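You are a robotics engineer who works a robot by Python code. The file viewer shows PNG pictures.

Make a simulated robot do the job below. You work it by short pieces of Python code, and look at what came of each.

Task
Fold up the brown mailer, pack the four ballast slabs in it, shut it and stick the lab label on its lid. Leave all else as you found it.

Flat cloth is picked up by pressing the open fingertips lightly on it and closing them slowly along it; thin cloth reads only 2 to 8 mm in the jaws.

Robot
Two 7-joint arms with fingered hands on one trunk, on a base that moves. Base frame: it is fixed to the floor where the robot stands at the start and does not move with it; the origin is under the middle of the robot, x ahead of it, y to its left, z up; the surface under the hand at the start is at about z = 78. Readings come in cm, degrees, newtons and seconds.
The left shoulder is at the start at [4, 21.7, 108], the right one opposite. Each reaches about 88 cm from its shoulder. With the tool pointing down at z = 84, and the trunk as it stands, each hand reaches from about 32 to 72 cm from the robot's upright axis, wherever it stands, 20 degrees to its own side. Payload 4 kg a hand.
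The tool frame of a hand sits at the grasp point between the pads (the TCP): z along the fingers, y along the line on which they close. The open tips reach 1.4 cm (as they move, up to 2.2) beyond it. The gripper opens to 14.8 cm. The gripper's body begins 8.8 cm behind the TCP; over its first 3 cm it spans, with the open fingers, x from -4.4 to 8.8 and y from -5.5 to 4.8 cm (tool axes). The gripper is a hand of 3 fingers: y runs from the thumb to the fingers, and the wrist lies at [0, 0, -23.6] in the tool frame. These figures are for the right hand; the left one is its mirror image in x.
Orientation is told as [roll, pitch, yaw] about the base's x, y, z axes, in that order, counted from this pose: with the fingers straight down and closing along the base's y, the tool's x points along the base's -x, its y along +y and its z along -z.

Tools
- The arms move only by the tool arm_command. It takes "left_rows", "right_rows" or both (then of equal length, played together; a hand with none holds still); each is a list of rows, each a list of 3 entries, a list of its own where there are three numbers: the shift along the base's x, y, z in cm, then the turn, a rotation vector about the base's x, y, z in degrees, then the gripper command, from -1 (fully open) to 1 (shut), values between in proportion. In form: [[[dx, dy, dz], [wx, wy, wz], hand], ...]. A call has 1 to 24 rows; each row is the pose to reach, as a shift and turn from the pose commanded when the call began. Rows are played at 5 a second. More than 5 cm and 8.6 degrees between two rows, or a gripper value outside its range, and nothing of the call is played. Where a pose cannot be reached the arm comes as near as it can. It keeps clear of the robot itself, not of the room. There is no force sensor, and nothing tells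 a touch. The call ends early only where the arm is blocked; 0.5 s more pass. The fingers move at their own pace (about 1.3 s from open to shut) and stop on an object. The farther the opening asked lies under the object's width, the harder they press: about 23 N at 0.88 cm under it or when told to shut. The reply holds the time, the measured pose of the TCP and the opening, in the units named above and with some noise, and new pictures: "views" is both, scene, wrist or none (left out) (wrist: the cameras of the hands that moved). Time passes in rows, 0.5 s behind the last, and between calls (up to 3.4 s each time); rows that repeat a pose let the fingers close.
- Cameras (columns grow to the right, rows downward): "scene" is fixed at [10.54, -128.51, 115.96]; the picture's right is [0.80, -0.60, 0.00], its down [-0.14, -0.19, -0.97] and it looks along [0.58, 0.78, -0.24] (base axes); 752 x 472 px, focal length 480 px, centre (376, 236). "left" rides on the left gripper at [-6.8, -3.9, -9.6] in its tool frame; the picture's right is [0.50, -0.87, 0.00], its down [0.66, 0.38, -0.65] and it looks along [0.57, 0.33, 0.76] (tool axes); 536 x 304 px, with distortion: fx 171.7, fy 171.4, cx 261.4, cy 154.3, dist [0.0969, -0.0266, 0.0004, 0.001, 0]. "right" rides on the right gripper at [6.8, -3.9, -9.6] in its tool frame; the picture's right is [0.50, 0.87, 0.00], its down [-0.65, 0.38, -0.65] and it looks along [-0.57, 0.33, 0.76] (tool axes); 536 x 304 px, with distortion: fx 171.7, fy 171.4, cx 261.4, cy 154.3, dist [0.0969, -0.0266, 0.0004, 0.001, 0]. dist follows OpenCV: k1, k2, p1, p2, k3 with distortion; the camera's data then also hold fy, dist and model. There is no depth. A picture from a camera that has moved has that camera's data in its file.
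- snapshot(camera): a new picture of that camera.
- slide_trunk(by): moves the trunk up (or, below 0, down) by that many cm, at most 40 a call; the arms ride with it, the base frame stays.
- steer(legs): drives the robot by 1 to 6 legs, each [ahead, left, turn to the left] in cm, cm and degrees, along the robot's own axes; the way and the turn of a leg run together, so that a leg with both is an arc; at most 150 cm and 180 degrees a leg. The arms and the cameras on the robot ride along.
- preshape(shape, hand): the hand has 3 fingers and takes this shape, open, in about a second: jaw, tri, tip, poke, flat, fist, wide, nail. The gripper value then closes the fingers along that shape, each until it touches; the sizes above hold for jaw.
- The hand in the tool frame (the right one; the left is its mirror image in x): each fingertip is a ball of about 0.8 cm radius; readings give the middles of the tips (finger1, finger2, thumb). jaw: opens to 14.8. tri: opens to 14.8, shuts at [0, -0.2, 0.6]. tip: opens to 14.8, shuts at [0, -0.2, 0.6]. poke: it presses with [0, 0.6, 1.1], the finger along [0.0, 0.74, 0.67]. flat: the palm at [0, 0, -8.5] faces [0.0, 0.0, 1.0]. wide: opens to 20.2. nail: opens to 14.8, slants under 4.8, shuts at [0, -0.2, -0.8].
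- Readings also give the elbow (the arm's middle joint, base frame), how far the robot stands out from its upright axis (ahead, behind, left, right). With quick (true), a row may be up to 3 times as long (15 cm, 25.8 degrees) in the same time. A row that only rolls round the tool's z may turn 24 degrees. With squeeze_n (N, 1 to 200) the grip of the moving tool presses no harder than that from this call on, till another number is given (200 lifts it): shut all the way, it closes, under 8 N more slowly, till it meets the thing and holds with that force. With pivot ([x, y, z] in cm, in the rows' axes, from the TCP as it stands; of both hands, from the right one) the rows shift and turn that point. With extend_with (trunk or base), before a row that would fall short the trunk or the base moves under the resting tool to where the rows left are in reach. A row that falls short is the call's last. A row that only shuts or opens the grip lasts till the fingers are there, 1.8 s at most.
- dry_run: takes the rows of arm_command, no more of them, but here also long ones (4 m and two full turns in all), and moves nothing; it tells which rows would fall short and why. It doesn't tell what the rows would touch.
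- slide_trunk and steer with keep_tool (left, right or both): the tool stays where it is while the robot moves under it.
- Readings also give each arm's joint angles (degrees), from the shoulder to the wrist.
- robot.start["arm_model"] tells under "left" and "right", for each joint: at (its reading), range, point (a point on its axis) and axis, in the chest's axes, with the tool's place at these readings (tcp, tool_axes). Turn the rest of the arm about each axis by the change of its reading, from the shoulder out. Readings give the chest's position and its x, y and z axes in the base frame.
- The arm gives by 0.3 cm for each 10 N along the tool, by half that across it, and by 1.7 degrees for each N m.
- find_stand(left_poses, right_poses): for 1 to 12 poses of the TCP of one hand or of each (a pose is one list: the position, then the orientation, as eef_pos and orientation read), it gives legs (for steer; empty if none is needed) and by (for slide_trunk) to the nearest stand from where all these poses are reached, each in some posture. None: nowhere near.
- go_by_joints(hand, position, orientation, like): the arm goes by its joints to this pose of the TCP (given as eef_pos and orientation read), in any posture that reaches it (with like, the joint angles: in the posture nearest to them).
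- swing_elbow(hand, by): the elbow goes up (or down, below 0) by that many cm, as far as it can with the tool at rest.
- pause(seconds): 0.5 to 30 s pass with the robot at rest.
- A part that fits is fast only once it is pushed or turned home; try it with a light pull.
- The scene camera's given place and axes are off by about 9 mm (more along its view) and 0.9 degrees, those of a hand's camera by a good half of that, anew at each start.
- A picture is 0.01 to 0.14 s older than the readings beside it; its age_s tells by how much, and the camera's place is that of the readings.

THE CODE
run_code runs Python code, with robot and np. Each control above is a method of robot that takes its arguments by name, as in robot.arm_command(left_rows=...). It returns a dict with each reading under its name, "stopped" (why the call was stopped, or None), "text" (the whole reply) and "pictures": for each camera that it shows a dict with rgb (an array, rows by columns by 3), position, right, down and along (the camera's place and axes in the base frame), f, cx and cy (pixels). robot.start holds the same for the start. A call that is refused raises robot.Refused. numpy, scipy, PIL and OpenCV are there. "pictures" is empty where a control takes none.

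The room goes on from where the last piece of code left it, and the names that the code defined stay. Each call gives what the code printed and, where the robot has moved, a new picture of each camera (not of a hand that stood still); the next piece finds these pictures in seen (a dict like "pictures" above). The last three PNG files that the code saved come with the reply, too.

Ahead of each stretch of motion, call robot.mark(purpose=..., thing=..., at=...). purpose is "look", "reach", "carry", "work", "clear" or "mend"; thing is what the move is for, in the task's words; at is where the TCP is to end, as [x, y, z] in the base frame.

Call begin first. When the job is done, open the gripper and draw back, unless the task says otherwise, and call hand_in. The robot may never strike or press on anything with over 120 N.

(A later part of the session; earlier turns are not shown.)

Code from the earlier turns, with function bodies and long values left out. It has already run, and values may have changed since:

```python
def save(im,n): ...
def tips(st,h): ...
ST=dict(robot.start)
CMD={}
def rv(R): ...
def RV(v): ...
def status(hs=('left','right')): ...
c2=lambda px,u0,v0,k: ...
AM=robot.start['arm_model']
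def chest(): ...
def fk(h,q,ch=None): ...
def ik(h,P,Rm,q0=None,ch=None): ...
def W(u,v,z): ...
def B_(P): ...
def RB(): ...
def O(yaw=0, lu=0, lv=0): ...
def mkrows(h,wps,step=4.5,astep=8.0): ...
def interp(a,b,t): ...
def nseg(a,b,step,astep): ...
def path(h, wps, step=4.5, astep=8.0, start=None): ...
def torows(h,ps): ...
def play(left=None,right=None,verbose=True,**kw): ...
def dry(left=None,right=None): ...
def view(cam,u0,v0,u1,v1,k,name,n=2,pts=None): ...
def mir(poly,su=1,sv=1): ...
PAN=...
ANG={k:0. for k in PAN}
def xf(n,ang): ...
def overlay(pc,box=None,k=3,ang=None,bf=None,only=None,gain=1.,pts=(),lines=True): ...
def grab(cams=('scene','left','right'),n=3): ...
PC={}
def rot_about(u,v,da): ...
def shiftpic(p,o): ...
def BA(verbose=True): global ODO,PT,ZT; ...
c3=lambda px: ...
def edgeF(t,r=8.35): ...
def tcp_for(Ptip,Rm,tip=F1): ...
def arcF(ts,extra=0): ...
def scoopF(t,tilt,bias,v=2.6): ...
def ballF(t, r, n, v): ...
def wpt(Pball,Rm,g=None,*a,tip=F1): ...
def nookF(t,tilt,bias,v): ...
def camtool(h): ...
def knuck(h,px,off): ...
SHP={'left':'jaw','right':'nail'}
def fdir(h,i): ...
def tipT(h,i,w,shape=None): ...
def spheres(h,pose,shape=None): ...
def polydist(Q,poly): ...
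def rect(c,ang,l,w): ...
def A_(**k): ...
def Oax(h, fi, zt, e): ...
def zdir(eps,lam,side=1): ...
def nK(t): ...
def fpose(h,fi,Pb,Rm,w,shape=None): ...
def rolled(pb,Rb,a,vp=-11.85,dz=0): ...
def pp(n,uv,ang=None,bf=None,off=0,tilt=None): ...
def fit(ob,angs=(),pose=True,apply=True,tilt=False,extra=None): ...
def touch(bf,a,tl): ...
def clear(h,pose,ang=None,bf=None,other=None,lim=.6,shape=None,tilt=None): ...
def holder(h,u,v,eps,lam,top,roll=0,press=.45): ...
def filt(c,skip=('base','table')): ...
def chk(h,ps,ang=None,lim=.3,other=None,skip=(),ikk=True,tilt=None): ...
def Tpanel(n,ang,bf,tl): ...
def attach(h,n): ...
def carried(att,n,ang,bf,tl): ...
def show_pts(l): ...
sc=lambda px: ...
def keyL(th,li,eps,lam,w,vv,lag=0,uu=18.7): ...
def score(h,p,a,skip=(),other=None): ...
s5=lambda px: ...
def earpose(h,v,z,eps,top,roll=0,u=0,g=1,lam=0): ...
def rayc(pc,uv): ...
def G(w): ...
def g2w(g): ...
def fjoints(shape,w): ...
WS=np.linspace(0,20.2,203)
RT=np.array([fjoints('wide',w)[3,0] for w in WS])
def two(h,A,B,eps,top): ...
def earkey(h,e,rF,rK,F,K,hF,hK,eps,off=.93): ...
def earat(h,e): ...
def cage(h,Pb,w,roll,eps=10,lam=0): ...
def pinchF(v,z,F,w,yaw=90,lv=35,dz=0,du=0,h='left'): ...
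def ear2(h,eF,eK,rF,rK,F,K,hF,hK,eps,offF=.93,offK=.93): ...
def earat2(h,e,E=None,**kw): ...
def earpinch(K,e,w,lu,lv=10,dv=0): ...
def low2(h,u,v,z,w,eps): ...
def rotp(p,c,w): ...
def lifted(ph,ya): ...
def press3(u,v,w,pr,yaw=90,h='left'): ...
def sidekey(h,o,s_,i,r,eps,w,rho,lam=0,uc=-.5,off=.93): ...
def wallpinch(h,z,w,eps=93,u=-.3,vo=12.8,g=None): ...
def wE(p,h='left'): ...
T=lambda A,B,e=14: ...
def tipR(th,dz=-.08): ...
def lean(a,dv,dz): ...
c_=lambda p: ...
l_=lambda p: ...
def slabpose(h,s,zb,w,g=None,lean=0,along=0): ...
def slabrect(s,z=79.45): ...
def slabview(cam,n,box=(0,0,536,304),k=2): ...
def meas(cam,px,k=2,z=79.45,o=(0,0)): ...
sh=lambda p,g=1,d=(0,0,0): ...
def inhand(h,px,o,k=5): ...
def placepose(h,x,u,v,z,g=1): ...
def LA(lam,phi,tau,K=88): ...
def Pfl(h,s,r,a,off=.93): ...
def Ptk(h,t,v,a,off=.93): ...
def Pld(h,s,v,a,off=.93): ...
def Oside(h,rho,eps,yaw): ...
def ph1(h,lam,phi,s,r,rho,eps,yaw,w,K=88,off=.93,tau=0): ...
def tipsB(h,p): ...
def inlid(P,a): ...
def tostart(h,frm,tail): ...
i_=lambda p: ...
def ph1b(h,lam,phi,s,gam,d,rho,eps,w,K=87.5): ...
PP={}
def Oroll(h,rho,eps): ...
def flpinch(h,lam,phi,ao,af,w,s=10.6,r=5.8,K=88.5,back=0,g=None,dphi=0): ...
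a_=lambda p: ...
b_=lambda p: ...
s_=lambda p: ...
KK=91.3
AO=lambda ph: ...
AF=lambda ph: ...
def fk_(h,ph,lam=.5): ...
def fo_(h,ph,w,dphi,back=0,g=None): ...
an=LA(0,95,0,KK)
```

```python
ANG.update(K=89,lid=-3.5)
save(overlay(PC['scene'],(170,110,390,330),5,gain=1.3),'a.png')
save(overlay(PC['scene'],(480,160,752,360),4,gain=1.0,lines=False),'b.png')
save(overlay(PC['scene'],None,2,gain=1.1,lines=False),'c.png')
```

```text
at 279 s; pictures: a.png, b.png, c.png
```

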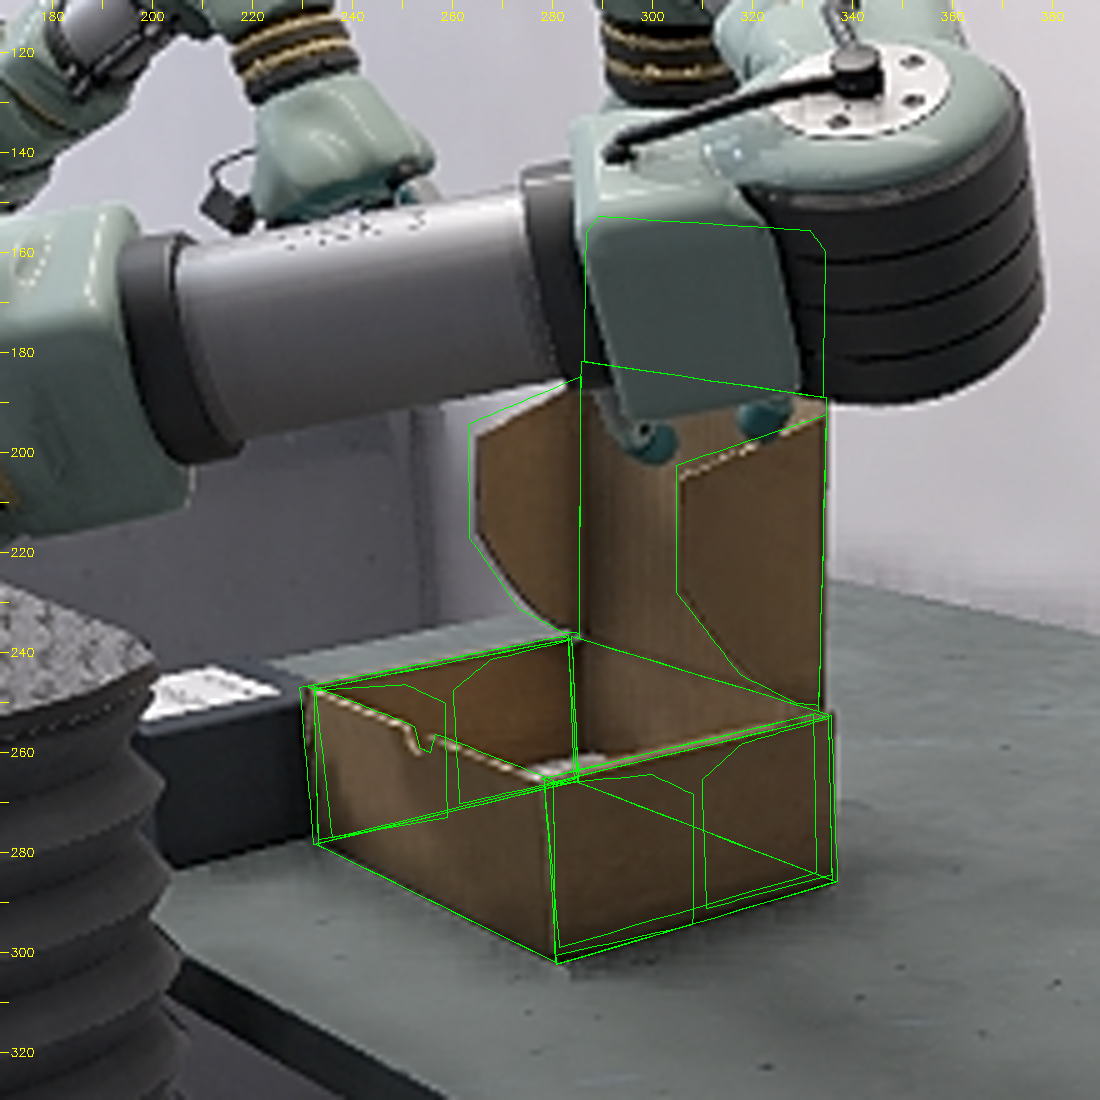

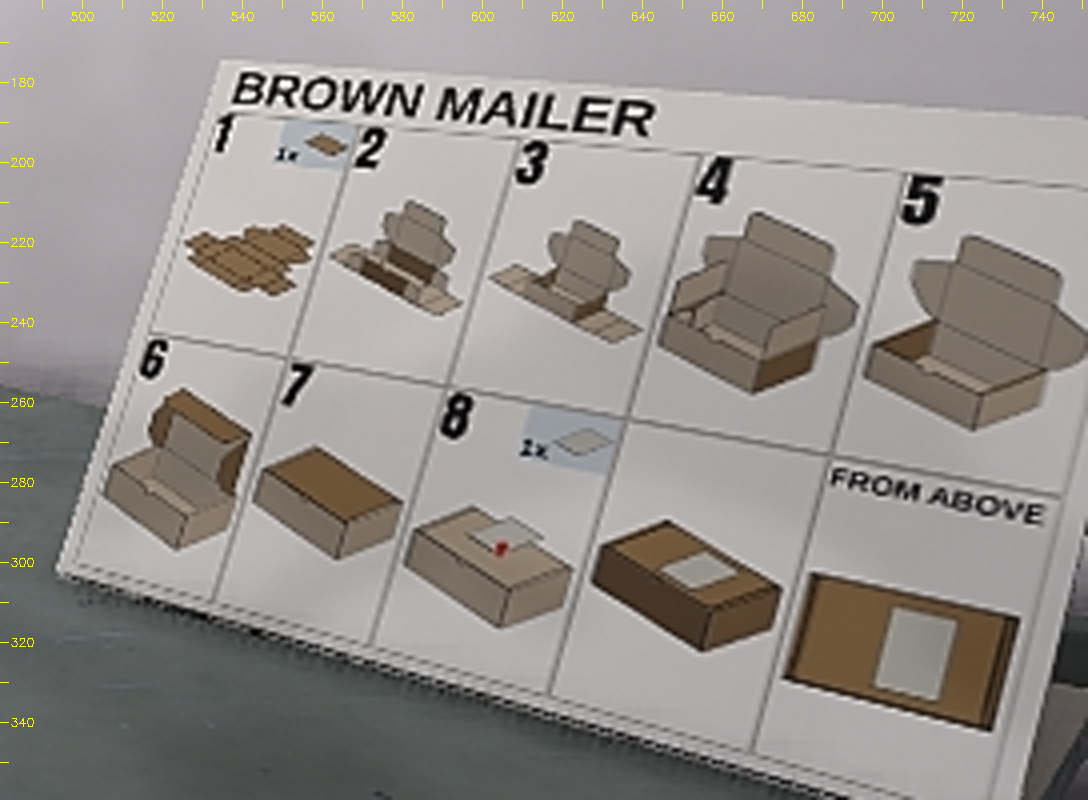

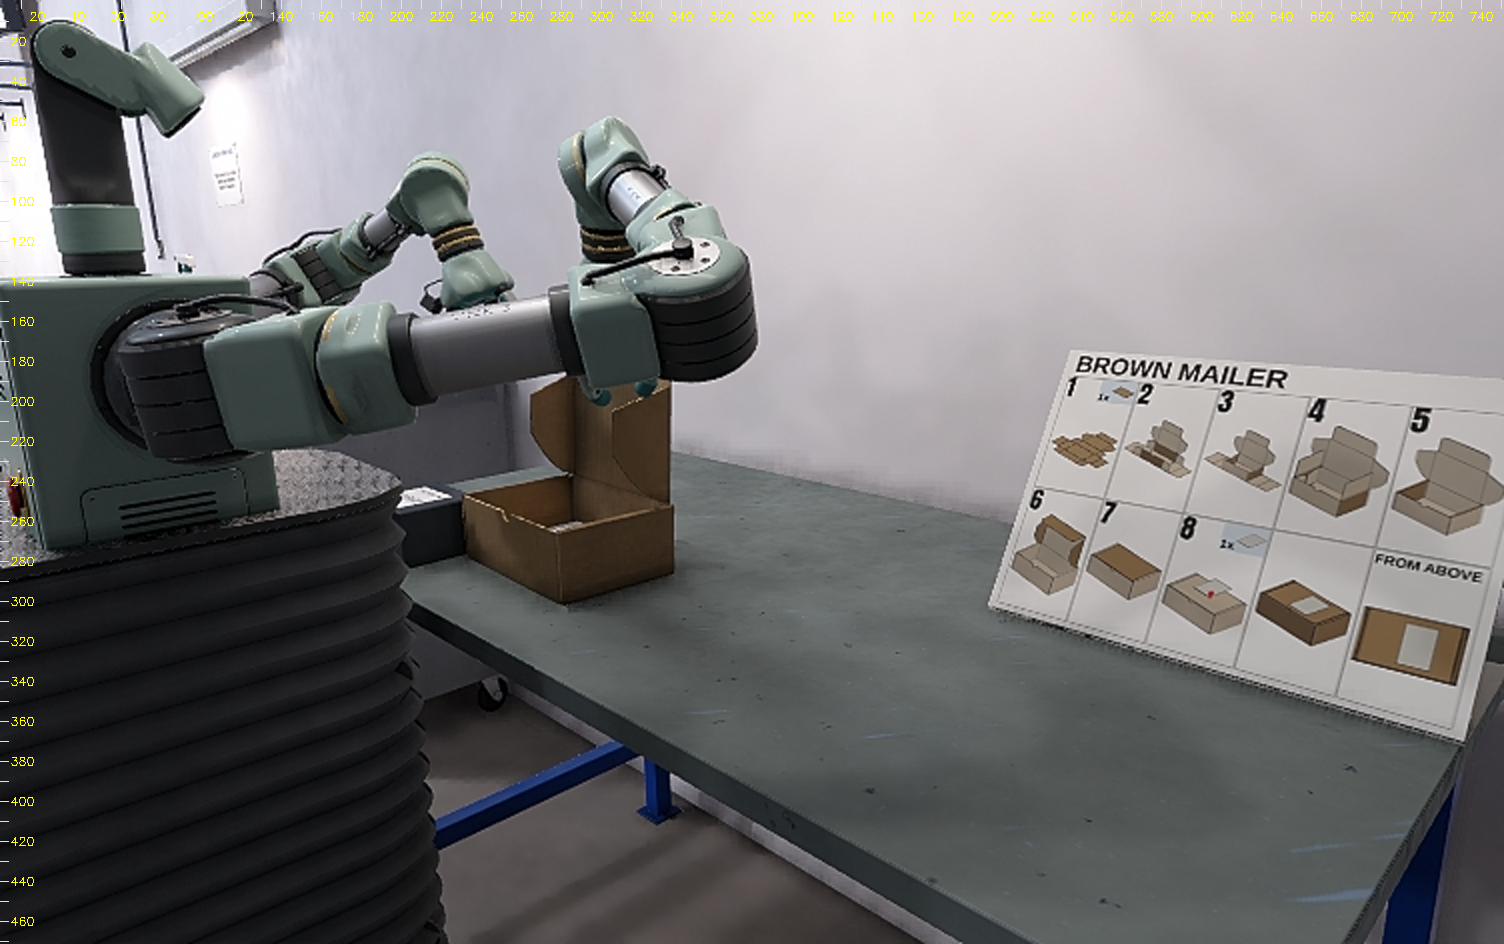

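```python
PAN['flL']=PAN['flL'][:3]+([(16.4, 10.8), (16.6, 12), (18.2, 15), (22.3, 18.3), (27.7, 18.4), (30.4, 10.8)],)
PAN['flR']=PAN['flR'][:3]+([(16.4, -10.8), (16.6, -12), (18.2, -15), (22.3, -18.3), (27.7, -18.4), (30.4, -10.8)],)
save(overlay(PC['left'],(150,0,370,280),4,gain=1.3),'b.png')
save(overlay(PC['right'],(150,0,370,280),4,gain=1.3),'c.png')
```

```text
at 279 s; pictures: b.png, c.png
```

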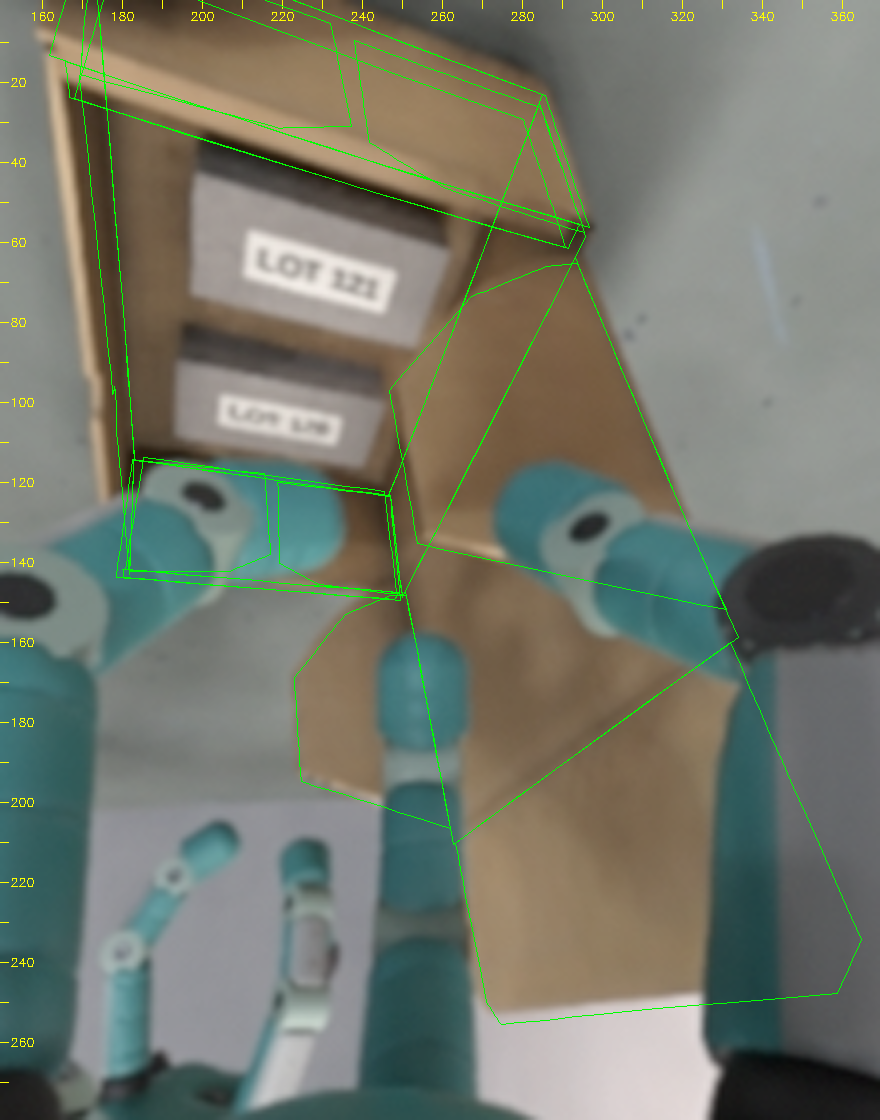

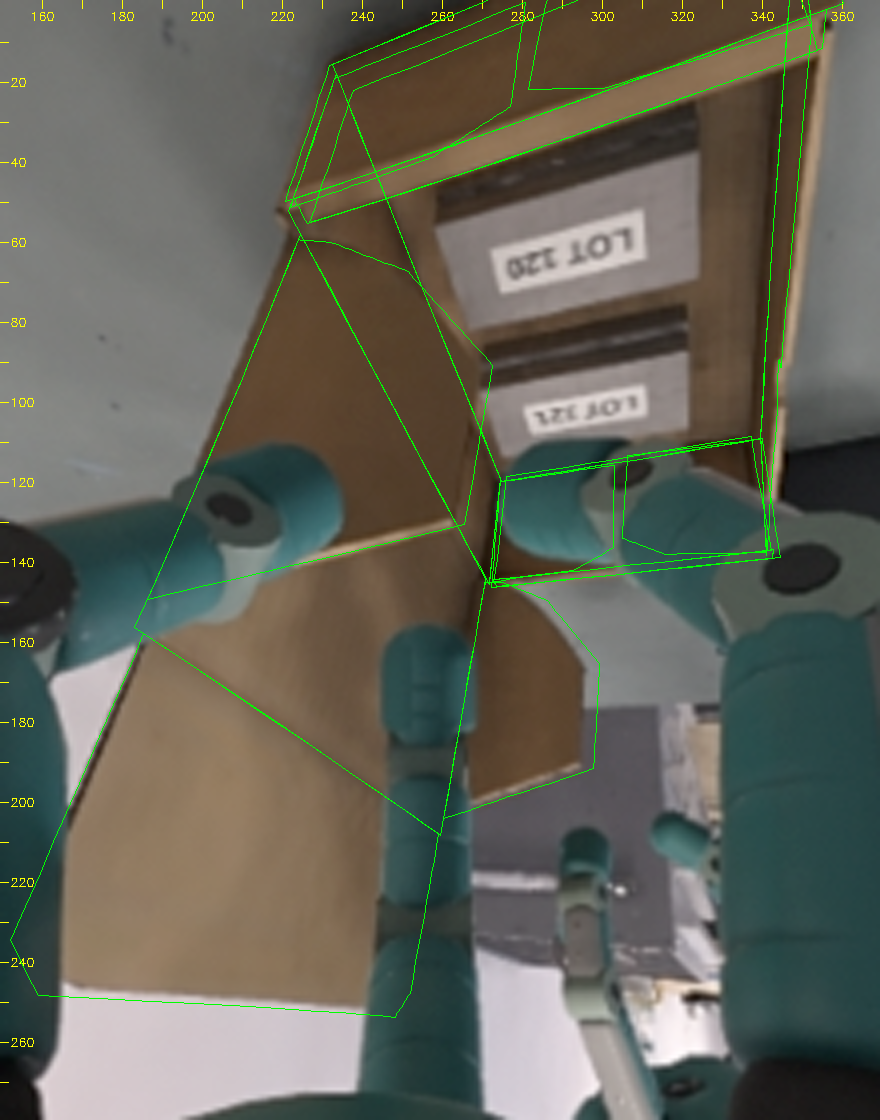

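```python
PAN['tuck']=PAN['tuck'][:3]+([(31.2, -10.5), (37.9, -10.4), (38.75, -9.2), (38.75, 9.2), (37.9, 10.4), (31.2, 10.5)],)
Uu=RB()@np.array([1.,0,0]);Vv=RB()@np.array([0,1.,0])
print(SHP,[ (w,np.round(fjoints('wide',w),2).tolist()) for w in (0.9,5,8,10,12)])
def forces(LT,t=5.9,l0=-4,extra=0):
    prev=None
    for lam,tau in LT:
        Mt=.033*21*(min(tau,25+.22*tau)+8)+extra
        s=1 if prev is None or lam>=prev else -1;prev=lam
        Ml=.033*21.6*(min(lam-l0,25+.22*lam)+8*s)
        d1=np.array([-np.sin(np.radians(lam)),np.cos(np.radians(lam))]);d2=np.array([-np.sin(np.radians(lam+tau)),np.cos(np.radians(lam+tau))])
        a=d2*t;b=d1*15.1+a
        F=np.linalg.solve([[-a[1],a[0]],[-b[1],b[0]]],[Mt,Ml])
        print(lam,tau,'F',F.round(1),'inplane',round(F@d2,1),'limit',round(2+.35*(-F[1]),1))
forces([(2,5),(10,10),(17,20),(20,35),(14,52),(5,70),(-2,90),(-8,108)])
print()
forces([(2,5),(10,10),(17,20),(20,35),(20,52),(20,70),(20,90),(20,108)])
print(AM['left']['range'])
```

```text
{'left': 'wide', 'right': 'wide'} [(0.9, [[3.4, -9.3], [4.24, -4.23], [2.85, -1.04], [1.25, 0.6]]), (5, [[3.4, -9.3], [5.52, -4.56], [4.72, -1.26], [3.3, 0.6]]), (8, [[3.4, -9.3], [5.9, -4.72], [5.7, -1.46], [4.8, 0.6]]), (10, [[3.4, -9.3], [6.15, -4.83], [6.34, -1.59], [5.8, 0.6]]), (12, [[3.4, -9.3], [6.4, -4.94], [6.99, -1.72], [6.8, 0.6]])]
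2 5 F [  0.5 -16.8] inplane -16.7 limit 7.9
10 10 F [  1.7 -10.8] inplane -10.8 limit 5.8
17 20 F [ 2.7 -9. ] inplane -8.8 limit 5.1
20 35 F [ 3.4 -8.2] inplane -7.5 limit 4.9
14 52 F [ 3.4 -7.2] inplane -6.1 limit 4.5
5 70 F [ 2.8 -6.6] inplane -4.4 limit 4.3
-2 90 F [ 2.5 -6.3] inplane -2.7 limit 4.2
-8 108 F [ 2.3 -6.4] inplane -1.2 limit 4.2

2 5 F [  0.5 -16.8] inplane -16.7 limit 7.9
10 10 F [  1.7 -10.8] inplane -10.8 limit 5.8
17 20 F [ 2.7 -9. ] inplane -8.8 limit 5.1
20 35 F [ 3.4 -8.2] inplane -7.5 limit 4.9
20 52 F [ 2.9 -6.4] inplane -4.7 limit 4.3
20 70 F [ 2.8 -5.7] inplane -2.8 limit 4.0
20 90 F [ 3.  -5.5] inplane -0.9 limit 3.9
20 108 F [ 3.3 -5.9] inplane 1.0 limit 4.1
[[-66.0, 170.0], [-23.0, 147.0], [-147.0, 147.0], [2.0, 144.0], [-164.0, 164.0], [-164.0, 164.0], [-172.0, 172.0]]
at 279 s; pictures: none, as the robot has not moved
```

```python
K0=89.
def fdist(h,pose,pan,a,fn):
    nm,C_,r_=spheres(h,pose);Cb=B_(C_)-[0,0,.12];Rr,t=xf(pan,a);d=polydist((Cb-t)@Rr,PAN[pan][3])-r_-.12
    m=np.array([n.startswith(fn) for n in nm]);i=np.where(m)[0][np.argmin(d[m])];return d[i],nm[i]
def cage0(A,B,eps,yaw):
    A,B=np.array(A,float),np.array(B,float);s=np.linalg.norm(B-A);x=(B-A)/s;w=float(np.interp(s/np.sqrt(3),RT,WS))
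    zt=zdir(eps,yaw,1);zt=zt-x*(x@zt);zt/=np.linalg.norm(zt);e=np.cross(zt,x);e*=np.sign(e[0]+e[2]);J=fjoints('wide',w)
    return [W(*((A+B)/2+e*J[3,0]/2-zt*J[3,1])),Oax('left',1,zt,e),G(w)]
def Lcage(lam,eps=15,yaw=0,zth=4.5,sq=6.5,v=7,gK=.05,gQ=0,K=K0,info=False):
    a=LA(lam,100,100,K);oa=ob=.93;dv=0
    for it in range(8):
        A=B_(pp('K',(7.75+zth,v),a,off=-oa)[0]);B=Pld('left',sq,v,a,ob)
        B[1]+=(B[2]-A[2])*np.tan(np.radians(eps))*-1
        p=cage0(A,B,eps,yaw);da,na=fdist('left',p,'K',a,'th');db,nb=fdist('left',p,'lid',a,'f1')
        oa+=gK-da;ob+=gQ-db
    if info: print(lam,'w',round(g2w(p[2]),1),na,nb,round(oa,2),round(ob,2),'tips',tipsB('left',p).round(1).tolist(),'tcp',B_(p[0]).round(1))
    return p,a
q=None
for eps,yaw in((15,0),(20,0),(20,15)):
  print(eps,yaw)
  for lam in(-10,10,40,65,90):
    p,a=Lcage(lam,eps,yaw,v=8,info=True);q,e=ik('left',p[0],p[1],q);print('   ',clear('left',p,a,lim=.6),q,e)
```

```text
15 0
-10 w 10.4 thmid f1prox 1.5 1.61 tips [[10.6, 5.3, 14.6], [18.9, 6.9, 8.5], [9.3, 8.0, 4.6]] tcp [13.   7.3  9.4]
    {'thmid/K': 0.1, 'thdist/K': 0.3, 'thtip/K': 0.6, 'f1prox/lid': -0.0, 'f1mid/lid': 0.1, 'f1dist/lid': 0.4, 'thmid/eKL': 0.1, 'f1prox/flL': 0.0, 'thmid/oL': 0.2} [ 54.2  26.8 -39.6  67.1 -88.2  88.  119.5] 0.0
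10 w 11.0 thmid f1mid 1.37 1.23 tips [[8.0, 5.2, 15.1], [18.0, 6.3, 10.9], [9.2, 8.0, 4.6]] tcp [11.7  7.1 10.3]
    {'thmid/K': 0.1, 'thdist/K': 0.3, 'thtip/K': 0.5, 'f1prox/lid': 0.2, 'f1mid/lid': -0.0, 'f1dist/lid': 0.2, 'f1tip/lid': 0.3, 'thmid/eKL': 0.1, 'f1prox/flL': 0.3, 'thmid/oL': 0.2} [ 52.9  28.  -38.6  72.4 -88.5  86.4 110.2] 0.0
40 w 10.9 thmid f1tip 1.25 0.92 tips [[4.4, 5.5, 14.0], [15.2, 5.7, 13.2], [9.1, 8.0, 4.6]] tcp [ 9.6  7.  10.8]
    {'thmid/K': 0.1, 'thdist/K': 0.2, 'thtip/K': 0.3, 'f1prox/lid': 0.6, 'f1mid/lid': 0.0, 'f1dist/lid': 0.0, 'f1tip/lid': 0.0, 'thmid/eKL': 0.1, 'f1prox/flL': 0.6, 'thmid/oL': 0.1, 'thmid/iL': 0.6} [ 50.1  30.  -37.2  79.8 -88.9  84.1  96. ] 0.0
65 w 10.1 thmid f1tip 1.15 0.92 tips [[2.4, 6.0, 12.0], [12.4, 5.5, 13.8], [9.0, 8.0, 4.6]] tcp [ 7.9  7.1 10.3]
    {'thmid/K': 0.0, 'thdist/K': 0.2, 'thtip/K': 0.2, 'f1mid/lid': 0.2, 'f1dist/lid': 0.1, 'f1tip/lid': -0.0, 'thmid/eKL': 0.1, 'thmid/oL': 0.1, 'thmid/iL': 0.6} [ 47.4  31.4 -36.2  84.4 -89.   82.6  83.2] 0.0
90 w 8.7 thtip f1tip 0.97 0.92 tips [[1.4, 6.7, 9.4], [9.4, 5.7, 13.2], [8.8, 8.0, 4.6]] tcp [6.5 7.4 9.2]
    {'thmid/K': 0.1, 'thdist/K': 0.1, 'thtip/K': 0.0, 'f1mid/lid': 0.3, 'f1dist/lid': 0.2, 'f1tip/lid': 0.0, 'thmid/eKL': 0.2, 'thmid/oL': 0.2} [ 44.6  32.6 -35.5  87.4 -89.   81.5  67.9] 0.0
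20 0
-10 w 10.8 thmid f1prox 1.47 1.63 tips [[10.6, 4.4, 14.6], [19.2, 6.6, 8.5], [9.3, 8.0, 4.6]] tcp [13.   6.9  9.4]
    {'thmid/K': 0.0, 'thdist/K': 0.3, 'thtip/K': 0.6, 'f1prox/lid': -0.0, 'f1mid/lid': 0.1, 'f1dist/lid': 0.4, 'thmid/eKL': 0.2, 'f1prox/flL': 0.3, 'thmid/oL': 0.2} [ 56.2  26.7 -40.9  69.  -92.9  88.5 123.7] 0.0
10 w 11.4 thmid f1mid 1.35 1.17 tips [[7.9, 4.2, 15.1], [18.2, 5.7, 10.9], [9.2, 8.0, 4.6]] tcp [11.8  6.5 10.4]
    {'thmid/K': 0.1, 'thdist/K': 0.3, 'thtip/K': 0.4, 'f1prox/lid': 0.3, 'f1mid/lid': -0.0, 'f1dist/lid': 0.2, 'f1tip/lid': 0.3, 'thmid/eKL': 0.1, 'thmid/oL': 0.2} [ 55.1  28.  -40.2  74.2 -93.1  87.  114.4] 0.0
40 w 11.2 thmid f1tip 1.26 0.92 tips [[4.4, 4.6, 14.0], [15.5, 4.9, 13.1], [9.1, 8.0, 4.6]] tcp [ 9.7  6.4 10.8]
    {'thmid/K': 0.1, 'thdist/K': 0.2, 'thtip/K': 0.3, 'f1mid/lid': 0.2, 'f1dist/lid': 0.1, 'f1tip/lid': 0.0, 'thmid/eKL': 0.1, 'thprox/oL': 0.5, 'thmid/oL': 0.1, 'thmid/iL': 0.6} [ 52.7  30.  -39.3  81.3 -93.2  84.8 100.8] 0.0
65 w 10.3 thmid f1tip 1.17 0.92 tips [[2.4, 5.3, 12.0], [12.6, 4.7, 13.7], [9.0, 8.0, 4.6]] tcp [ 8.   6.6 10.3]
    {'thmid/K': 0.1, 'thdist/K': 0.2, 'thtip/K': 0.2, 'f1mid/lid': 0.4, 'f1dist/lid': 0.2, 'f1tip/lid': -0.0, 'thmid/eKL': 0.1, 'thprox/oL': 0.5, 'thmid/oL': 0.1, 'thmid/iL': 0.6} [ 50.2  31.7 -38.7  85.9 -93.1  83.1  88.2] 0.0
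90 w 8.8 thtip f1tip 0.97 0.92 tips [[1.4, 6.3, 9.4], [9.5, 4.9, 13.0], [8.8, 8.0, 4.6]] tcp [6.6 7.  9.2]
    {'thmid/K': 0.1, 'thdist/K': 0.1, 'thtip/K': 0.1, 'f1mid/lid': 0.5, 'f1dist/lid': 0.3, 'f1tip/lid': -0.0, 'thmid/eKL': 0.2, 'thmid/oL': 0.2} [ 47.5  33.2 -38.2  89.1 -92.8  81.7  73.1] 0.0
20 15
-10 w 10.6 thmid f1prox 2.36 2.97 tips [[11.9, 4.4, 14.4], [19.8, 8.8, 8.8], [10.2, 8.0, 4.6]] tcp [13.8  7.6  9.5]
    {'thprox/K': 0.4, 'thmid/K': 0.0, 'f1prox/lid': 0.0, 'f1mid/lid': 0.4, 'thprox/eKL': 0.4, 'thmid/eKL': 0.0, 'f1prox/flL': 0.0, 'thprox/oL': 0.2, 'thmid/oL': -0.0} [  47.6   28.2  -31.9   85.1 -106.1   77.   144.4] 0.0
10 w 11.6 thmid f1prox 2.16 2.18 tips [[8.9, 4.1, 15.2], [19.0, 8.0, 11.6], [10.0, 8.0, 4.6]] tcp [12.5  7.3 10.7]
    {'thprox/K': 0.5, 'thmid/K': 0.1, 'f1prox/lid': 0.0, 'f1mid/lid': 0.2, 'thprox/eKL': 0.5, 'thmid/eKL': 0.1, 'f1prox/flL': 0.1, 'thprox/oL': 0.2, 'thmid/oL': -0.0} [  45.2   28.9  -30.2   88.9 -103.5   74.5  131.2] 0.0
40 w 11.6 thmid f1mid 1.9 1.23 tips [[4.7, 4.5, 14.2], [15.9, 6.8, 14.2], [9.7, 8.0, 4.6]] tcp [10.   7.  11.1]
    {'thprox/K': 0.6, 'thmid/K': 0.1, 'f1prox/lid': 0.1, 'f1mid/lid': -0.0, 'f1dist/lid': 0.2, 'f1tip/lid': 0.3, 'thprox/eKL': 0.6, 'thmid/eKL': 0.1, 'f1prox/flL': 0.4, 'thprox/oL': 0.3, 'thmid/oL': -0.1, 'thmid/iL': 0.6} [ 42.1  29.7 -28.7  91.9 -98.5  74.2 108.7] 0.0
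65 w 10.6 thmid f1tip 1.6 0.92 tips [[2.4, 5.3, 12.0], [12.7, 6.1, 14.5], [9.4, 8.0, 4.6]] tcp [ 8.1  7.  10.5]
    {'thmid/K': 0.1, 'thdist/K': 0.5, 'f1prox/lid': 0.4, 'f1mid/lid': 0.0, 'f1dist/lid': 0.0, 'f1tip/lid': 0.0, 'thmid/eKL': 0.1, 'f1prox/flL': 0.5, 'thprox/oL': 0.4, 'thmid/oL': -0.0, 'thmid/iL': 0.6} [ 40.7  30.5 -28.8  92.2 -95.1  76.2  90. ] 0.0
90 w 8.9 thmid f1tip 1.13 0.92 tips [[1.4, 6.3, 9.4], [9.6, 5.9, 13.4], [9.0, 8.0, 4.6]] tcp [6.6 7.3 9.3]
    {'thmid/K': 0.0, 'thdist/K': 0.2, 'thtip/K': 0.2, 'f1mid/lid': 0.3, 'f1dist/lid': 0.2, 'f1tip/lid': -0.0, 'thmid/eKL': 0.1, 'thprox/oL': 0.6, 'thmid/oL': 0.1, 'thmid/iL': 0.6} [ 40.2  31.4 -30.1  91.5 -93.3  79.   72.1] 0.0
at 279 s; pictures: none, as the robot has not moved
```

```python
q=None
kw=dict(eps=16,yaw=-8,v=5.5)
for lam in(-12,10,40,65,90):
    p,a=Lcage(lam,info=True,**kw);q,e=ik('left',p[0],p[1],q);print('   ',clear('left',p,a,lim=.6),q,e)
def tkpinch(lam,tau,psi,w,t=5.8,v=5.,back=0,g=None,K=K0,comp=0):
    a=LA(lam,100,tau,K);P=Ptk('left',t-comp,v,a,0);s=np.radians(psi);lag=np.radians(lam+tau-psi)
    Rm=Oax('right',0,[np.sin(s),0,-np.cos(s)],[-np.cos(s),0,-np.sin(s)])
    off=(w/2+.8)/4 if w>1 else .31/np.cos(lag)
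    return [W(*P)-Rm@(fdir('right',0)*off+np.array([0,0,.6+back])),Rm,G(w) if g is None else g],a
q=None
for lam,tau,psi in[(-4.5,0,0),(10,2,20),(20,10,36),(20,35,50),(5,70,60),(-8,108,68)]:
    p,a=tkpinch(lam,tau,psi,.9);q,e=ik('right',p[0],p[1],q);print(lam,tau,B_(p[0]).round(1),clear('right',p,a,lim=.6),q,e)
L0,_=Lcage(-12,**kw)
print(np.round(RB().T@rv(L0[1]@CMD['left'][1].T),1),B_(CMD['left'][0]),B_(CMD['right'][0]))
```

```text
-12 w 10.5 thmid f1mid 1.21 1.26 tips [[10.5, 2.6, 14.6], [18.7, 3.3, 8.1], [9.0, 5.5, 4.6]] tcp [12.8  4.4  9.2]
    {'thprox/K': 0.5, 'thmid/K': 0.0, 'thdist/K': 0.2, 'thtip/K': 0.3, 'f1prox/lid': 0.3, 'f1mid/lid': 0.0, 'f1dist/lid': 0.2, 'f1tip/lid': 0.3} [ 59.5  21.1 -44.2  56.1 -88.3  96.8 111.8] 0.0
10 w 11.0 thmid f1mid 1.07 0.93 tips [[7.7, 2.5, 15.0], [17.6, 2.5, 10.5], [8.9, 5.5, 4.6]] tcp [11.5  4.1 10.2]
    {'thprox/K': 0.5, 'thmid/K': 0.1, 'thdist/K': 0.1, 'thtip/K': 0.2, 'f1mid/lid': -0.0, 'f1dist/lid': 0.0, 'f1tip/lid': 0.0} [ 58.6  23.  -43.7  63.5 -89.5  94.5 103.9] 0.0
40 w 10.8 thmid f1tip 1.01 0.92 tips [[4.4, 2.8, 14.0], [15.1, 2.0, 12.7], [8.8, 5.5, 4.6]] tcp [ 9.5  4.  10.6]
    {'thprox/K': 0.3, 'thmid/K': 0.1, 'thdist/K': 0.1, 'thtip/K': 0.1, 'f1mid/lid': 0.3, 'f1dist/lid': 0.2, 'f1tip/lid': -0.0, 'thprox/eKL': 0.5, 'thprox/oL': 0.6} [ 56.1  25.7 -42.6  73.4 -91.2  90.6  94.4] 0.0
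65 w 10.0 thtip f1tip 0.97 0.92 tips [[2.4, 3.4, 12.0], [12.3, 2.0, 13.4], [8.8, 5.5, 4.6]] tcp [ 7.9  4.2 10.2]
    {'thprox/K': 0.1, 'thmid/K': 0.1, 'thdist/K': 0.1, 'thtip/K': 0.1, 'f1mid/lid': 0.5, 'f1dist/lid': 0.3, 'f1tip/lid': -0.0, 'thprox/eKL': 0.1, 'thprox/oL': 0.2, 'thprox/sL': 0.6} [ 53.   28.1 -41.4  81.1 -92.5  86.7  84.8] 0.0
90 w 8.7 thprox f1tip 0.99 0.92 tips [[1.4, 4.1, 9.4], [9.4, 2.5, 13.0], [8.8, 5.5, 4.6]] tcp [6.6 4.6 9.2]
    {'thprox/K': 0.0, 'thmid/K': 0.3, 'thdist/K': 0.2, 'thtip/K': 0.1, 'f1mid/lid': 0.5, 'f1dist/lid': 0.3, 'f1tip/lid': 0.0, 'thprox/eKL': 0.0, 'thprox/oL': 0.0, 'thprox/sL': 0.6} [ 49.1  30.1 -39.9  86.8 -93.1  82.8  71.7] 0.0
-4.5 0 [ 9.8  5.  29.9] {'f1tip/tuck': 0.0, 'f2mid/tuck': 0.4, 'f2dist/tuck': 0.2, 'f2tip/tuck': 0.0, 'thmid/tuck': 0.4, 'thdist/tuck': 0.2, 'thtip/tuck': 0.0} [ 115.2   -6.4  -90.    40.2 -122.4  136.3   58.4] 0.01
10 2 [ 4.2  5.  29.7] {'f1tip/tuck': 0.0, 'f2mid/tuck': 0.3, 'f2dist/tuck': 0.2, 'f2tip/tuck': 0.0, 'thmid/tuck': 0.3, 'thdist/tuck': 0.2, 'thtip/tuck': 0.0} [ 110.9    6.   -75.6   87.4 -138.1  132.    93.4] 0.0
20 10 [-0.3  5.  28.3] {'f1tip/tuck': 0.0, 'f2mid/tuck': 0.4, 'f2dist/tuck': 0.2, 'f2tip/tuck': 0.0, 'thmid/tuck': 0.4, 'thdist/tuck': 0.2, 'thtip/tuck': 0.0} [ 111.1    7.1  -76.4  111.4 -150.2  134.8  111.1] 0.0
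20 35 [-2.3  5.  26.6] {'f1tip/tuck': 0.0, 'f2dist/tuck': 0.4, 'f2tip/tuck': 0.0, 'thdist/tuck': 0.4, 'thtip/tuck': 0.0} [ 113.9    4.6  -84.1  125.6 -162.   137.6  124.5] 0.0
5 70 [ 0.6  5.  25.6] {'f1dist/tuck': 0.4, 'f1tip/tuck': -0.0, 'f2dist/tuck': 0.5, 'f2tip/tuck': -0.0, 'thdist/tuck': 0.5, 'thtip/tuck': -0.0} [ 121.3    2.9  -99.6  127.7 -162.   123.2  142.2] 0.0
-8 108 [ 3.9  5.  23. ] {'f1mid/tuck': 0.4, 'f1dist/tuck': -0.0, 'f1tip/tuck': -0.2, 'f2dist/tuck': 0.6, 'f2tip/tuck': -0.1, 'thdist/tuck': 0.6, 'thtip/tuck': -0.1} [ 129.7   -4.8 -119.4  127.  -162.   107.   166. ] 0.0
[-49.9  72.8  47.5] [ 0.84453627 11.93077005 23.99171709] [  0.78490587 -12.43553835  23.89171709]
at 279 s; pictures: none, as the robot has not moved
```

```python
def tkpinch(lam,tau,psi,w,t=5.8,v=5.,back=0,g=None,K=K0,comp=0,beta=0,fi=0):
    a=LA(lam,100,tau,K);P=Ptk('left',t-comp,v,a,0);th=np.radians(lam+tau);lag=np.radians(lam+tau-psi);b=np.radians(beta)
    d=np.array([np.sin(th),0,-np.cos(th)]);n=np.array([-np.cos(th),0,-np.sin(th)]);z0=d*np.cos(b)+np.array([0,1.,0])*np.sin(b)
    zt=z0*np.cos(lag)+n*np.sin(lag);e=n*np.cos(lag)-z0*np.sin(lag)
    Rm=Oax('right',fi,zt,e)
    off=(w/2+.8)/4 if w>1 else .31/np.cos(lag)
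    return [W(*P)-Rm@(fdir('right',fi)*off+np.array([0,0,.6+back])),Rm,G(w) if g is None else g],a
KEY=[(-4.5,0,0),(10,2,20),(20,10,36),(20,35,50),(5,70,60),(-8,108,70),(30,108,55),(65,108,30)]
for beta,fi,dx in[(0,0,0),(30,0,0),(40,0,0),(30,2,0),(0,0,10),(25,0,8)]:
    print('beta',beta,'fi',fi,'back',dx);q=None
    for lam,tau,psi in KEY[:6]:
        p,a=tkpinch(lam,tau,psi,.9,beta=beta,fi=fi);q,e=ik('right',p[0]+Uu*dx,p[1],q)
        print('  ',lam,tau,q,e,'elbow',np.round(fk('right',q,chest())[2][3],0) if 1 else '')
```

```text
beta 0 fi 0 back 0
   -4.5 0 [ 115.2   -6.4  -90.    40.2 -122.4  136.3   58.4] 0.01 elbow [ 52. -36. 123.]
   10 2 [ 110.9    6.   -75.6   87.4 -138.1  132.    93.4] 0.0 elbow [ 54. -43. 121.]
   20 10 [ 111.1    7.1  -76.4  111.4 -150.2  134.8  111.1] 0.0 elbow [ 54. -44. 121.]
   20 35 [ 113.9    4.6  -84.1  125.6 -162.   137.6  124.5] 0.0 elbow [ 53. -42. 122.]
   5 70 [ 121.3    2.9  -99.6  127.7 -162.   123.2  142.2] 0.0 elbow [ 51. -42. 126.]
   -8 108 [ 131.6   -7.1 -122.   127.4 -162.   106.   170. ] 0.09 elbow [ 47. -36. 130.]
beta 30 fi 0 back 0
   -4.5 0 [  99.8   12.5  -63.9   66.8 -114.4  114.7   85.3] 0.0 elbow [ 56. -47. 115.]
   10 2 [  94.7   19.9  -58.   102.8 -128.9  108.7  107.4] 0.0 elbow [ 56. -52. 112.]
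   20 10 [  93.5   22.4  -60.1  125.2 -143.5  108.5  118.6] 0.0 elbow [ 56. -54. 111.]
   20 35 [  94.7   23.2  -68.3  138.3 -158.8  109.1  120.4] 0.0 elbow [ 56. -54. 111.]
   5 70 [ 120.7   24.  -105.5  138.3 -162.    78.7  149.1] 0.08 elbow [ 51. -55. 124.]
   -8 108 [ 127.8   16.5 -118.2  132.2 -162.    72.4  149.3] 2.57 elbow [ 50. -51. 128.]
beta 40 fi 0 back 0
   -4.5 0 [  93.2   16.3  -56.6   73.2 -111.7  107.5   90.6] 0.0 elbow [ 56. -50. 111.]
   10 2 [  87.6   22.9  -51.9  106.4 -126.2  100.9  109.4] 0.0 elbow [ 56. -54. 108.]
   20 10 [  85.1   26.   -53.5  127.3 -140.5   99.2  117.4] 0.0 elbow [ 55. -56. 106.]
   20 35 [  84.8   28.   -60.2  138.6 -153.6   97.3  114.5] 0.0 elbow [ 55. -57. 106.]
   5 70 [  84.7   29.5  -67.1  137.5 -162.    91.6  106.7] 0.0 elbow [ 55. -58. 105.]
   -8 108 [ 102.6   31.2  -93.6  132.3 -162.    72.5  114.8] 1.78 elbow [ 54. -59. 114.]
beta 30 fi 2 back 0
   -4.5 0 [  92.7    1.   -37.    54.6 -162.   152.   170. ] 2.14 elbow [ 56. -41. 111.]
   10 2 [  85.1    6.4  -33.3   83.6 -162.   152.4  170. ] 6.24 elbow [ 57. -45. 107.]
   20 10 [  72.8    9.   -24.7  109.3 -162.   146.3  170. ] 8.21 elbow [ 56. -47.  99.]
   20 35 [  61.8   10.7  -21.4  127.1 -162.   134.4  170. ] 7.97 elbow [ 54. -48.  93.]
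   5 70 [  58.2   13.9  -25.7  129.1 -162.   119.   170. ] 7.05 elbow [ 53. -50.  91.]
   -8 108 [  54.9   19.4  -33.6  128.4 -162.    99.7  170. ] 6.93 elbow [ 51. -53.  89.]
beta 0 fi 0 back 10
   -4.5 0 [ 112.   -15.9  -84.9   10.9 -129.4  124.7   45. ] 3.89 elbow [ 50. -30. 120.]
   10 2 [ 1.098e+02 -1.000e-01 -7.840e+01  6.010e+01 -1.395e+02  1.243e+02
  7.650e+01] 0.0 elbow [ 54. -39. 120.]
   20 10 [ 106.6    7.1  -77.4   93.  -153.1  125.4   98.1] 0.0 elbow [ 55. -44. 118.]
   20 35 [ 108.8    8.7  -86.7  110.  -162.   122.4  116.1] 0.0 elbow [ 55. -45. 119.]
   5 70 [ 115.7    7.4 -102.6  111.6 -162.   107.6  134.5] 0.0 elbow [ 53. -44. 123.]
   -8 108 [ 126.1   -2.8 -127.6  110.7 -162.    89.7  165.2] 0.0 elbow [ 50. -39. 127.]
beta 25 fi 0 back 8
   -4.5 0 [ 108.9   -8.5  -72.2   11.4 -120.3  123.3   46.7] 0.42 elbow [ 53. -34. 120.]
   10 2 [  94.8   12.5  -56.6   81.3 -138.   115.3   88. ] 0.0 elbow [ 56. -48. 112.]
   20 10 [  89.9   17.6  -57.2  108.3 -150.8  113.5  100.6] 0.0 elbow [ 56. -51. 109.]
   20 35 [  89.5   21.1  -65.4  123.2 -162.   108.6  106.4] 0.0 elbow [ 56. -53. 108.]
   5 70 [ 104.6   24.6  -91.4  123.5 -162.    84.9  126.3] 0.01 elbow [ 55. -55. 116.]
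   -8 108 [ 126.3   13.  -124.5  118.1 -162.    63.9  153.4] 1.93 elbow [ 51. -49. 127.]
at 279 s; pictures: none, as the robot has not moved
```

```python
KEY=[(-4.5,0,0),(10,2,20),(20,10,34),(20,35,46),(5,70,55),(-9,108,65)]
for beta,fi,dx,dz in[(0,1,0,0),(0,0,0,10),(0,0,0,-10),(-15,0,0,0),(-15,1,0,0),(10,0,0,0)]:
    print('beta',beta,'fi',fi,'back',dx,'trunk',dz);q=None
    for lam,tau,psi in KEY[:6]:
        p,a=tkpinch(lam,tau,psi,.9,beta=beta,fi=fi);q,e=ik('right',p[0]+Uu*dx-[0,0,dz],p[1],q)
        print('  ',lam,tau,q,e,'elbow',np.round(fk('right',q,chest())[2][3],0))
def Rall(fi,beta=0):
    p0,_=tkpinch(-4.5,0,0,5,back=4,fi=fi,beta=beta)
    up=[W(2,-10,31),None,G(5)]
    return path('right',[up,p0]+[tkpinch(l,t,s,.9,fi=fi,beta=beta)[0] for l,t,s in KEY],step=6,astep=14)
for fi in(0,1):
    print(fi);dry(right=Rall(fi))
```

```text
beta 0 fi 1 back 0 trunk 0
   -4.5 0 [ 117.3   -6.5  -96.5   40.2 -113.   131.7  -59.5] 0.01 elbow [ 51. -36. 123.]
   10 2 [ 114.7    6.8  -81.2   87.4 -128.8  123.8  -21.6] 0.0 elbow [ 53. -44. 123.]
   20 10 [ 115.     8.1  -80.5  109.8 -140.   125.6   -3.5] 0.0 elbow [ 53. -45. 123.]
   20 35 [ 116.5    5.8  -85.4  123.  -151.3  128.7    8.8] 0.0 elbow [ 53. -43. 124.]
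   5 70 [ 116.5    5.1  -93.   125.1 -161.8  127.2   12.9] 0.0 elbow [ 53. -43. 123.]
   -9 108 [ 125.9   -1.  -114.5  125.6 -162.   109.2   38.2] 0.0 elbow [ 50. -39. 128.]
beta 0 fi 0 back 0 trunk 10
   -4.5 0 [ 103.6   -0.4  -85.8   57.7 -124.6  125.3   75.7] 0.0 elbow [ 55. -39. 116.]
   10 2 [ 100.8    7.9  -80.    97.4 -141.2  124.   105. ] 0.0 elbow [ 56. -44. 115.]
   20 10 [ 101.6    7.3  -84.4  117.7 -154.7  128.3  121.5] 0.0 elbow [ 56. -44. 115.]
   20 35 [ 107.7    2.9  -97.   128.5 -162.   126.3  140.2] 0.0 elbow [ 55. -41. 118.]
   5 70 [ 116.6   -1.9 -113.   128.2 -162.   112.6  158.6] 0.0 elbow [ 53. -39. 122.]
   -9 108 [ 120.   -10.4 -126.2  121.9 -162.   104.6  170. ] 1.53 elbow [ 51. -34. 123.]
beta 0 fi 0 back 0 trunk -10
   -4.5 0 [ 124.9  -17.1  -97.3   11.1 -130.3  153.6   27.7] 1.59 elbow [ 47. -29. 126.]
   10 2 [ 119.1    1.3  -69.1   70.6 -148.7  148.5   71. ] 0.0 elbow [ 51. -41. 126.]
   20 10 [ 117.2    4.6  -66.    96.5 -157.5  151.2   86.8] 0.0 elbow [ 52. -43. 125.]
   20 35 [ 118.2    5.3  -69.9  112.  -162.   149.5  100.2] 0.0 elbow [ 52. -43. 125.]
   5 70 [ 119.8    6.8  -78.6  116.1 -162.   137.7  111.6] 0.0 elbow [ 52. -44. 126.]
   -9 108 [ 124.6    6.7  -95.2  120.2 -162.   121.1  131.4] 0.0 elbow [ 50. -44. 128.]
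beta -15 fi 0 back 0 trunk 0
   -4.5 0 [ 115.6  -21.   -96.3   18.3 -148.1  157.3   27.6] 0.33 elbow [ 48. -27. 121.]
   10 2 [ 112.    -3.3  -78.3   77.6 -162.   157.9   69.6] 0.0 elbow [ 53. -37. 121.]
   20 10 [ 113.9   -1.6  -81.1   99.9 -162.   155.2   93.7] 0.0 elbow [ 53. -39. 122.]
   20 35 [ 116.9   -3.3  -87.5  112.2 -162.   150.7  115.8] 0.0 elbow [ 52. -37. 124.]
   5 70 [ 119.    -3.7  -96.   114.3 -162.   140.4  130.7] 0.0 elbow [ 51. -37. 125.]
   -9 108 [ 121.9   -6.5 -110.1  116.  -162.   126.2  152.9] 0.0 elbow [ 50. -36. 125.]
beta -15 fi 1 back 0 trunk 0
   -4.5 0 [ 116.1  -21.   -99.7   18.5 -142.8  155.3  -90.6] 0.33 elbow [ 48. -27. 121.]
   10 2 [ 112.    -3.3  -78.3   77.6 -162.   157.9  -50.4] 0.0 elbow [ 53. -37. 121.]
   20 10 [ 113.9   -1.6  -81.1   99.9 -162.   155.2  -26.2] 0.0 elbow [ 53. -39. 122.]
   20 35 [ 116.9   -3.3  -87.5  112.2 -162.   150.7   -4.2] 0.0 elbow [ 52. -37. 124.]
   5 70 [ 119.    -3.7  -96.   114.3 -162.   140.4   10.7] 0.0 elbow [ 51. -37. 125.]
   -9 108 [ 121.9   -6.5 -110.1  116.  -162.   126.2   32.9] 0.0 elbow [ 50. -36. 125.]
beta 10 fi 0 back 0 trunk 0
   -4.5 0 [ 111.     1.3  -80.2   50.8 -119.6  128.7   69.8] 0.0 elbow [ 54. -40. 121.]
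   10 2 [ 106.5   11.3  -70.    93.2 -134.3  123.9   99.7] 0.0 elbow [ 55. -47. 119.]
   20 10 [ 106.4   12.8  -71.   115.4 -145.5  125.6  114.4] 0.0 elbow [ 55. -48. 118.]
   20 35 [ 108.4   11.5  -77.6  128.8 -157.2  127.8  122.9] 0.0 elbow [ 55. -47. 119.]
   5 70 [ 113.4   11.7  -90.6  130.4 -162.   117.7  131.8] 0.0 elbow [ 54. -47. 122.]
   -9 108 [ 131.6    1.2 -121.5  130.2 -162.    92.8  165.8] 0.01 elbow [ 48. -41. 130.]
0
every row is in reach
right fingertips at the last pose, as now bent (base frame): [[62.7, -15.9, 98.8], [64.1, -13.6, 102.2], [64.5, -17.9, 102.2]]
1
every row is in reach
right fingertips at the last pose, as now bent (base frame): [[64.6, -18.0, 102.2], [62.7, -16.0, 98.8], [64.1, -13.6, 102.2]]
at 279 s; pictures: scene
```

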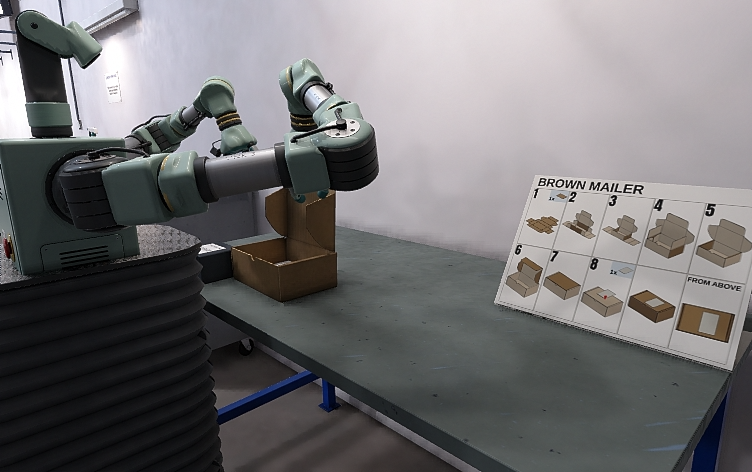

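```python
def tkpush(lam,tau,psi,w,t,v=5.,K=K0,gap=0,info=False):
    a=LA(lam,100,tau,K);s=np.radians(psi);Rm=Oax('right',0,[np.sin(s),0,-np.cos(s)],[-np.cos(s),0,-np.sin(s)]);off=.92+gap
    mid=(tipT('right',1,w)+tipT('right',2,w))/2
    for it in range(5):
        p=[W(*Ptk('left',t,v,a,off))-Rm@mid,Rm,G(w)];d,n=fdist('right',p,'tuck',a,'f2');off+=gap-d
    if info: print(lam,tau,psi,n,round(off,2),tipsB('right',p).round(1).tolist(),clear('right',p,a,lim=.6))
    return p,a
S3=[(-9,108,65,1.6,5.25),(-7,108,64,4.5,5.2),(5,108,60,6,5.0),(20,108,53,6,4.65),(40,108,42,6,4.15),(55,108,33,6,3.75),(65,108,27,6,3.5),(69,107,25,6,3.3)]
q=np.array([125,0,-114,125,-162,109,158.])
for s in S3:
    p,a=tkpush(*s,info=True);q,e=ik('right',p[0],p[1],q);print('    ',q,e,'tip',Ptk('left',7.55,0,a,.12).round(2),'L',clear('right',p,a,other=Lcage(s[0],**kw)[0],lim=2.5).keys()&{k for k in clear('right',p,a,other=Lcage(s[0],**kw)[0],lim=2.5) if 'other' in k})
a0=LA(-4.5,100,0,K0)
L0,_=Lcage(-12,gK=0,**kw);zL=L0[1][:,2]
Lpre=[L0[0]+Uu*1.0+[0,0,.5],L0[1],L0[2]]
Lout=[L0[0]+Uu*1.6-zL*11+[0,0,2],L0[1],L0[2]]
c=CMD['left']
LP=path('left',[(W(2,18,25),interp(c,L0,.15)[1],G(4.5)),(W(9,22,21),interp(c,L0,.6)[1],G(8)),Lout,(Lpre[0],Lpre[1],Lpre[2],3.5)])
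print(len(LP));chk('left',LP,a0,lim=1.0)
Rh,_=tkpinch(-4.5,0,12,5,back=0,beta=5);Rh=sh(Rh,G(5),(0,0,4.0))
RP=path('right',[(W(1.5,-11,29),interp(CMD['right'],Rh,.4)[1],G(4)),(W(5,-4,33.5),Rh[1],G(5)),Rh],step=3.5)
print(len(RP));chk('right',RP,a0,lim=1.0,other=LP)
```

```text
-9 108 65 f2tip 0.92 [[3.9, 5.0, 21.3], [4.9, 6.4, 23.5], [4.9, 3.6, 23.5]] {'f1dist/tuck': 0.3, 'f1tip/tuck': 0.1, 'f2tip/tuck': -0.0, 'thtip/tuck': 0.0}
     [ 126.    -1.2 -114.6  125.8 -162.   109.3  158.5] 0.0 tip [ 2.78  0.   22.32] L set()
-7 108 64 f2tip 0.92 [[2.5, 5.0, 19.3], [4.5, 7.6, 23.4], [4.5, 2.4, 23.4]] {'f2tip/tuck': 0.0, 'thtip/tuck': 0.0}
     [ 125.6   -1.7 -114.4  126.8 -161.6  110.   159.2] 0.0 tip [ 2.3  -0.   22.13] L set()
5 108 60 f2tip 0.92 [[-1.2, 5.0, 17.5], [1.6, 8.3, 22.4], [1.6, 1.7, 22.4]] {'f2tip/tuck': 0.0, 'thtip/tuck': 0.0}
     [ 125.3   -2.5 -111.3  130.1 -157.9  112.1  160.3] 0.0 tip [-0.42 -0.   20.67] L set()
20 108 53 f2tip 0.92 [[-4.9, 5.0, 16.0], [-1.5, 8.3, 20.5], [-1.5, 1.7, 20.5]] {'f2tip/tuck': 0.0, 'thtip/tuck': 0.0}
     [ 123.3   -2.2 -106.5  132.1 -151.7  112.6  160. ] 0.0 tip [-3.29  0.   18.1 ] L set()
40 108 42 f2tip 0.92 [[-9.0, 5.0, 13.2], [-4.8, 8.3, 17.0], [-4.8, 1.7, 17.0]] {'f2tip/tuck': -0.0, 'thtip/tuck': -0.0}
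     [ 118.    -1.1 -101.7  132.7 -144.1  111.4  158.9] 0.0 tip [-5.91  0.   13.7 ] L set()
55 108 33 f2tip 0.92 [[-11.2, 5.0, 10.7], [-6.4, 8.3, 13.8], [-6.4, 1.7, 13.8]] {'f2dist/tuck': 0.4, 'f2tip/tuck': 0.0, 'thdist/tuck': 0.4, 'thtip/tuck': -0.0}
     [ 112.6    0.5  -99.7  131.3 -139.2  109.   156.9] 0.0 tip [-6.8   0.    9.94] L set()
65 108 27 f2tip 0.92 [[-12.2, 5.0, 8.9], [-7.1, 8.3, 11.5], [-7.1, 1.7, 11.5]] {'f2mid/tuck': 0.3, 'f2dist/tuck': 0.2, 'f2tip/tuck': 0.0, 'thmid/tuck': 0.3, 'thdist/tuck': 0.2, 'thtip/tuck': -0.0}
     [ 108.7    1.9  -99.2  129.6 -136.4  106.8  154.8] 0.0 tip [-6.83 -0.    7.37] L set()
69 107 25 f2tip 0.92 [[-12.5, 5.0, 8.2], [-7.3, 8.3, 10.7], [-7.3, 1.7, 10.7]] {'f2mid/tuck': 0.1, 'f2dist/tuck': 0.1, 'f2tip/tuck': -0.0, 'thmid/tuck': 0.1, 'thdist/tuck': 0.1, 'thtip/tuck': -0.0}
     [ 107.3    2.3  -99.2  128.9 -135.5  106.1  154.1] 0.0 tip [-6.85 -0.    6.36] L set()
18
17 {'thmid/K': 1.0} 
last q [ 63.5  21.6 -51.5  52.  -81.   94.9 109.5]
8
last q [ 116.8    1.3  -81.6   56.8 -124.1  126.2   75.3]
at 279 s; pictures: none, as the robot has not moved
```

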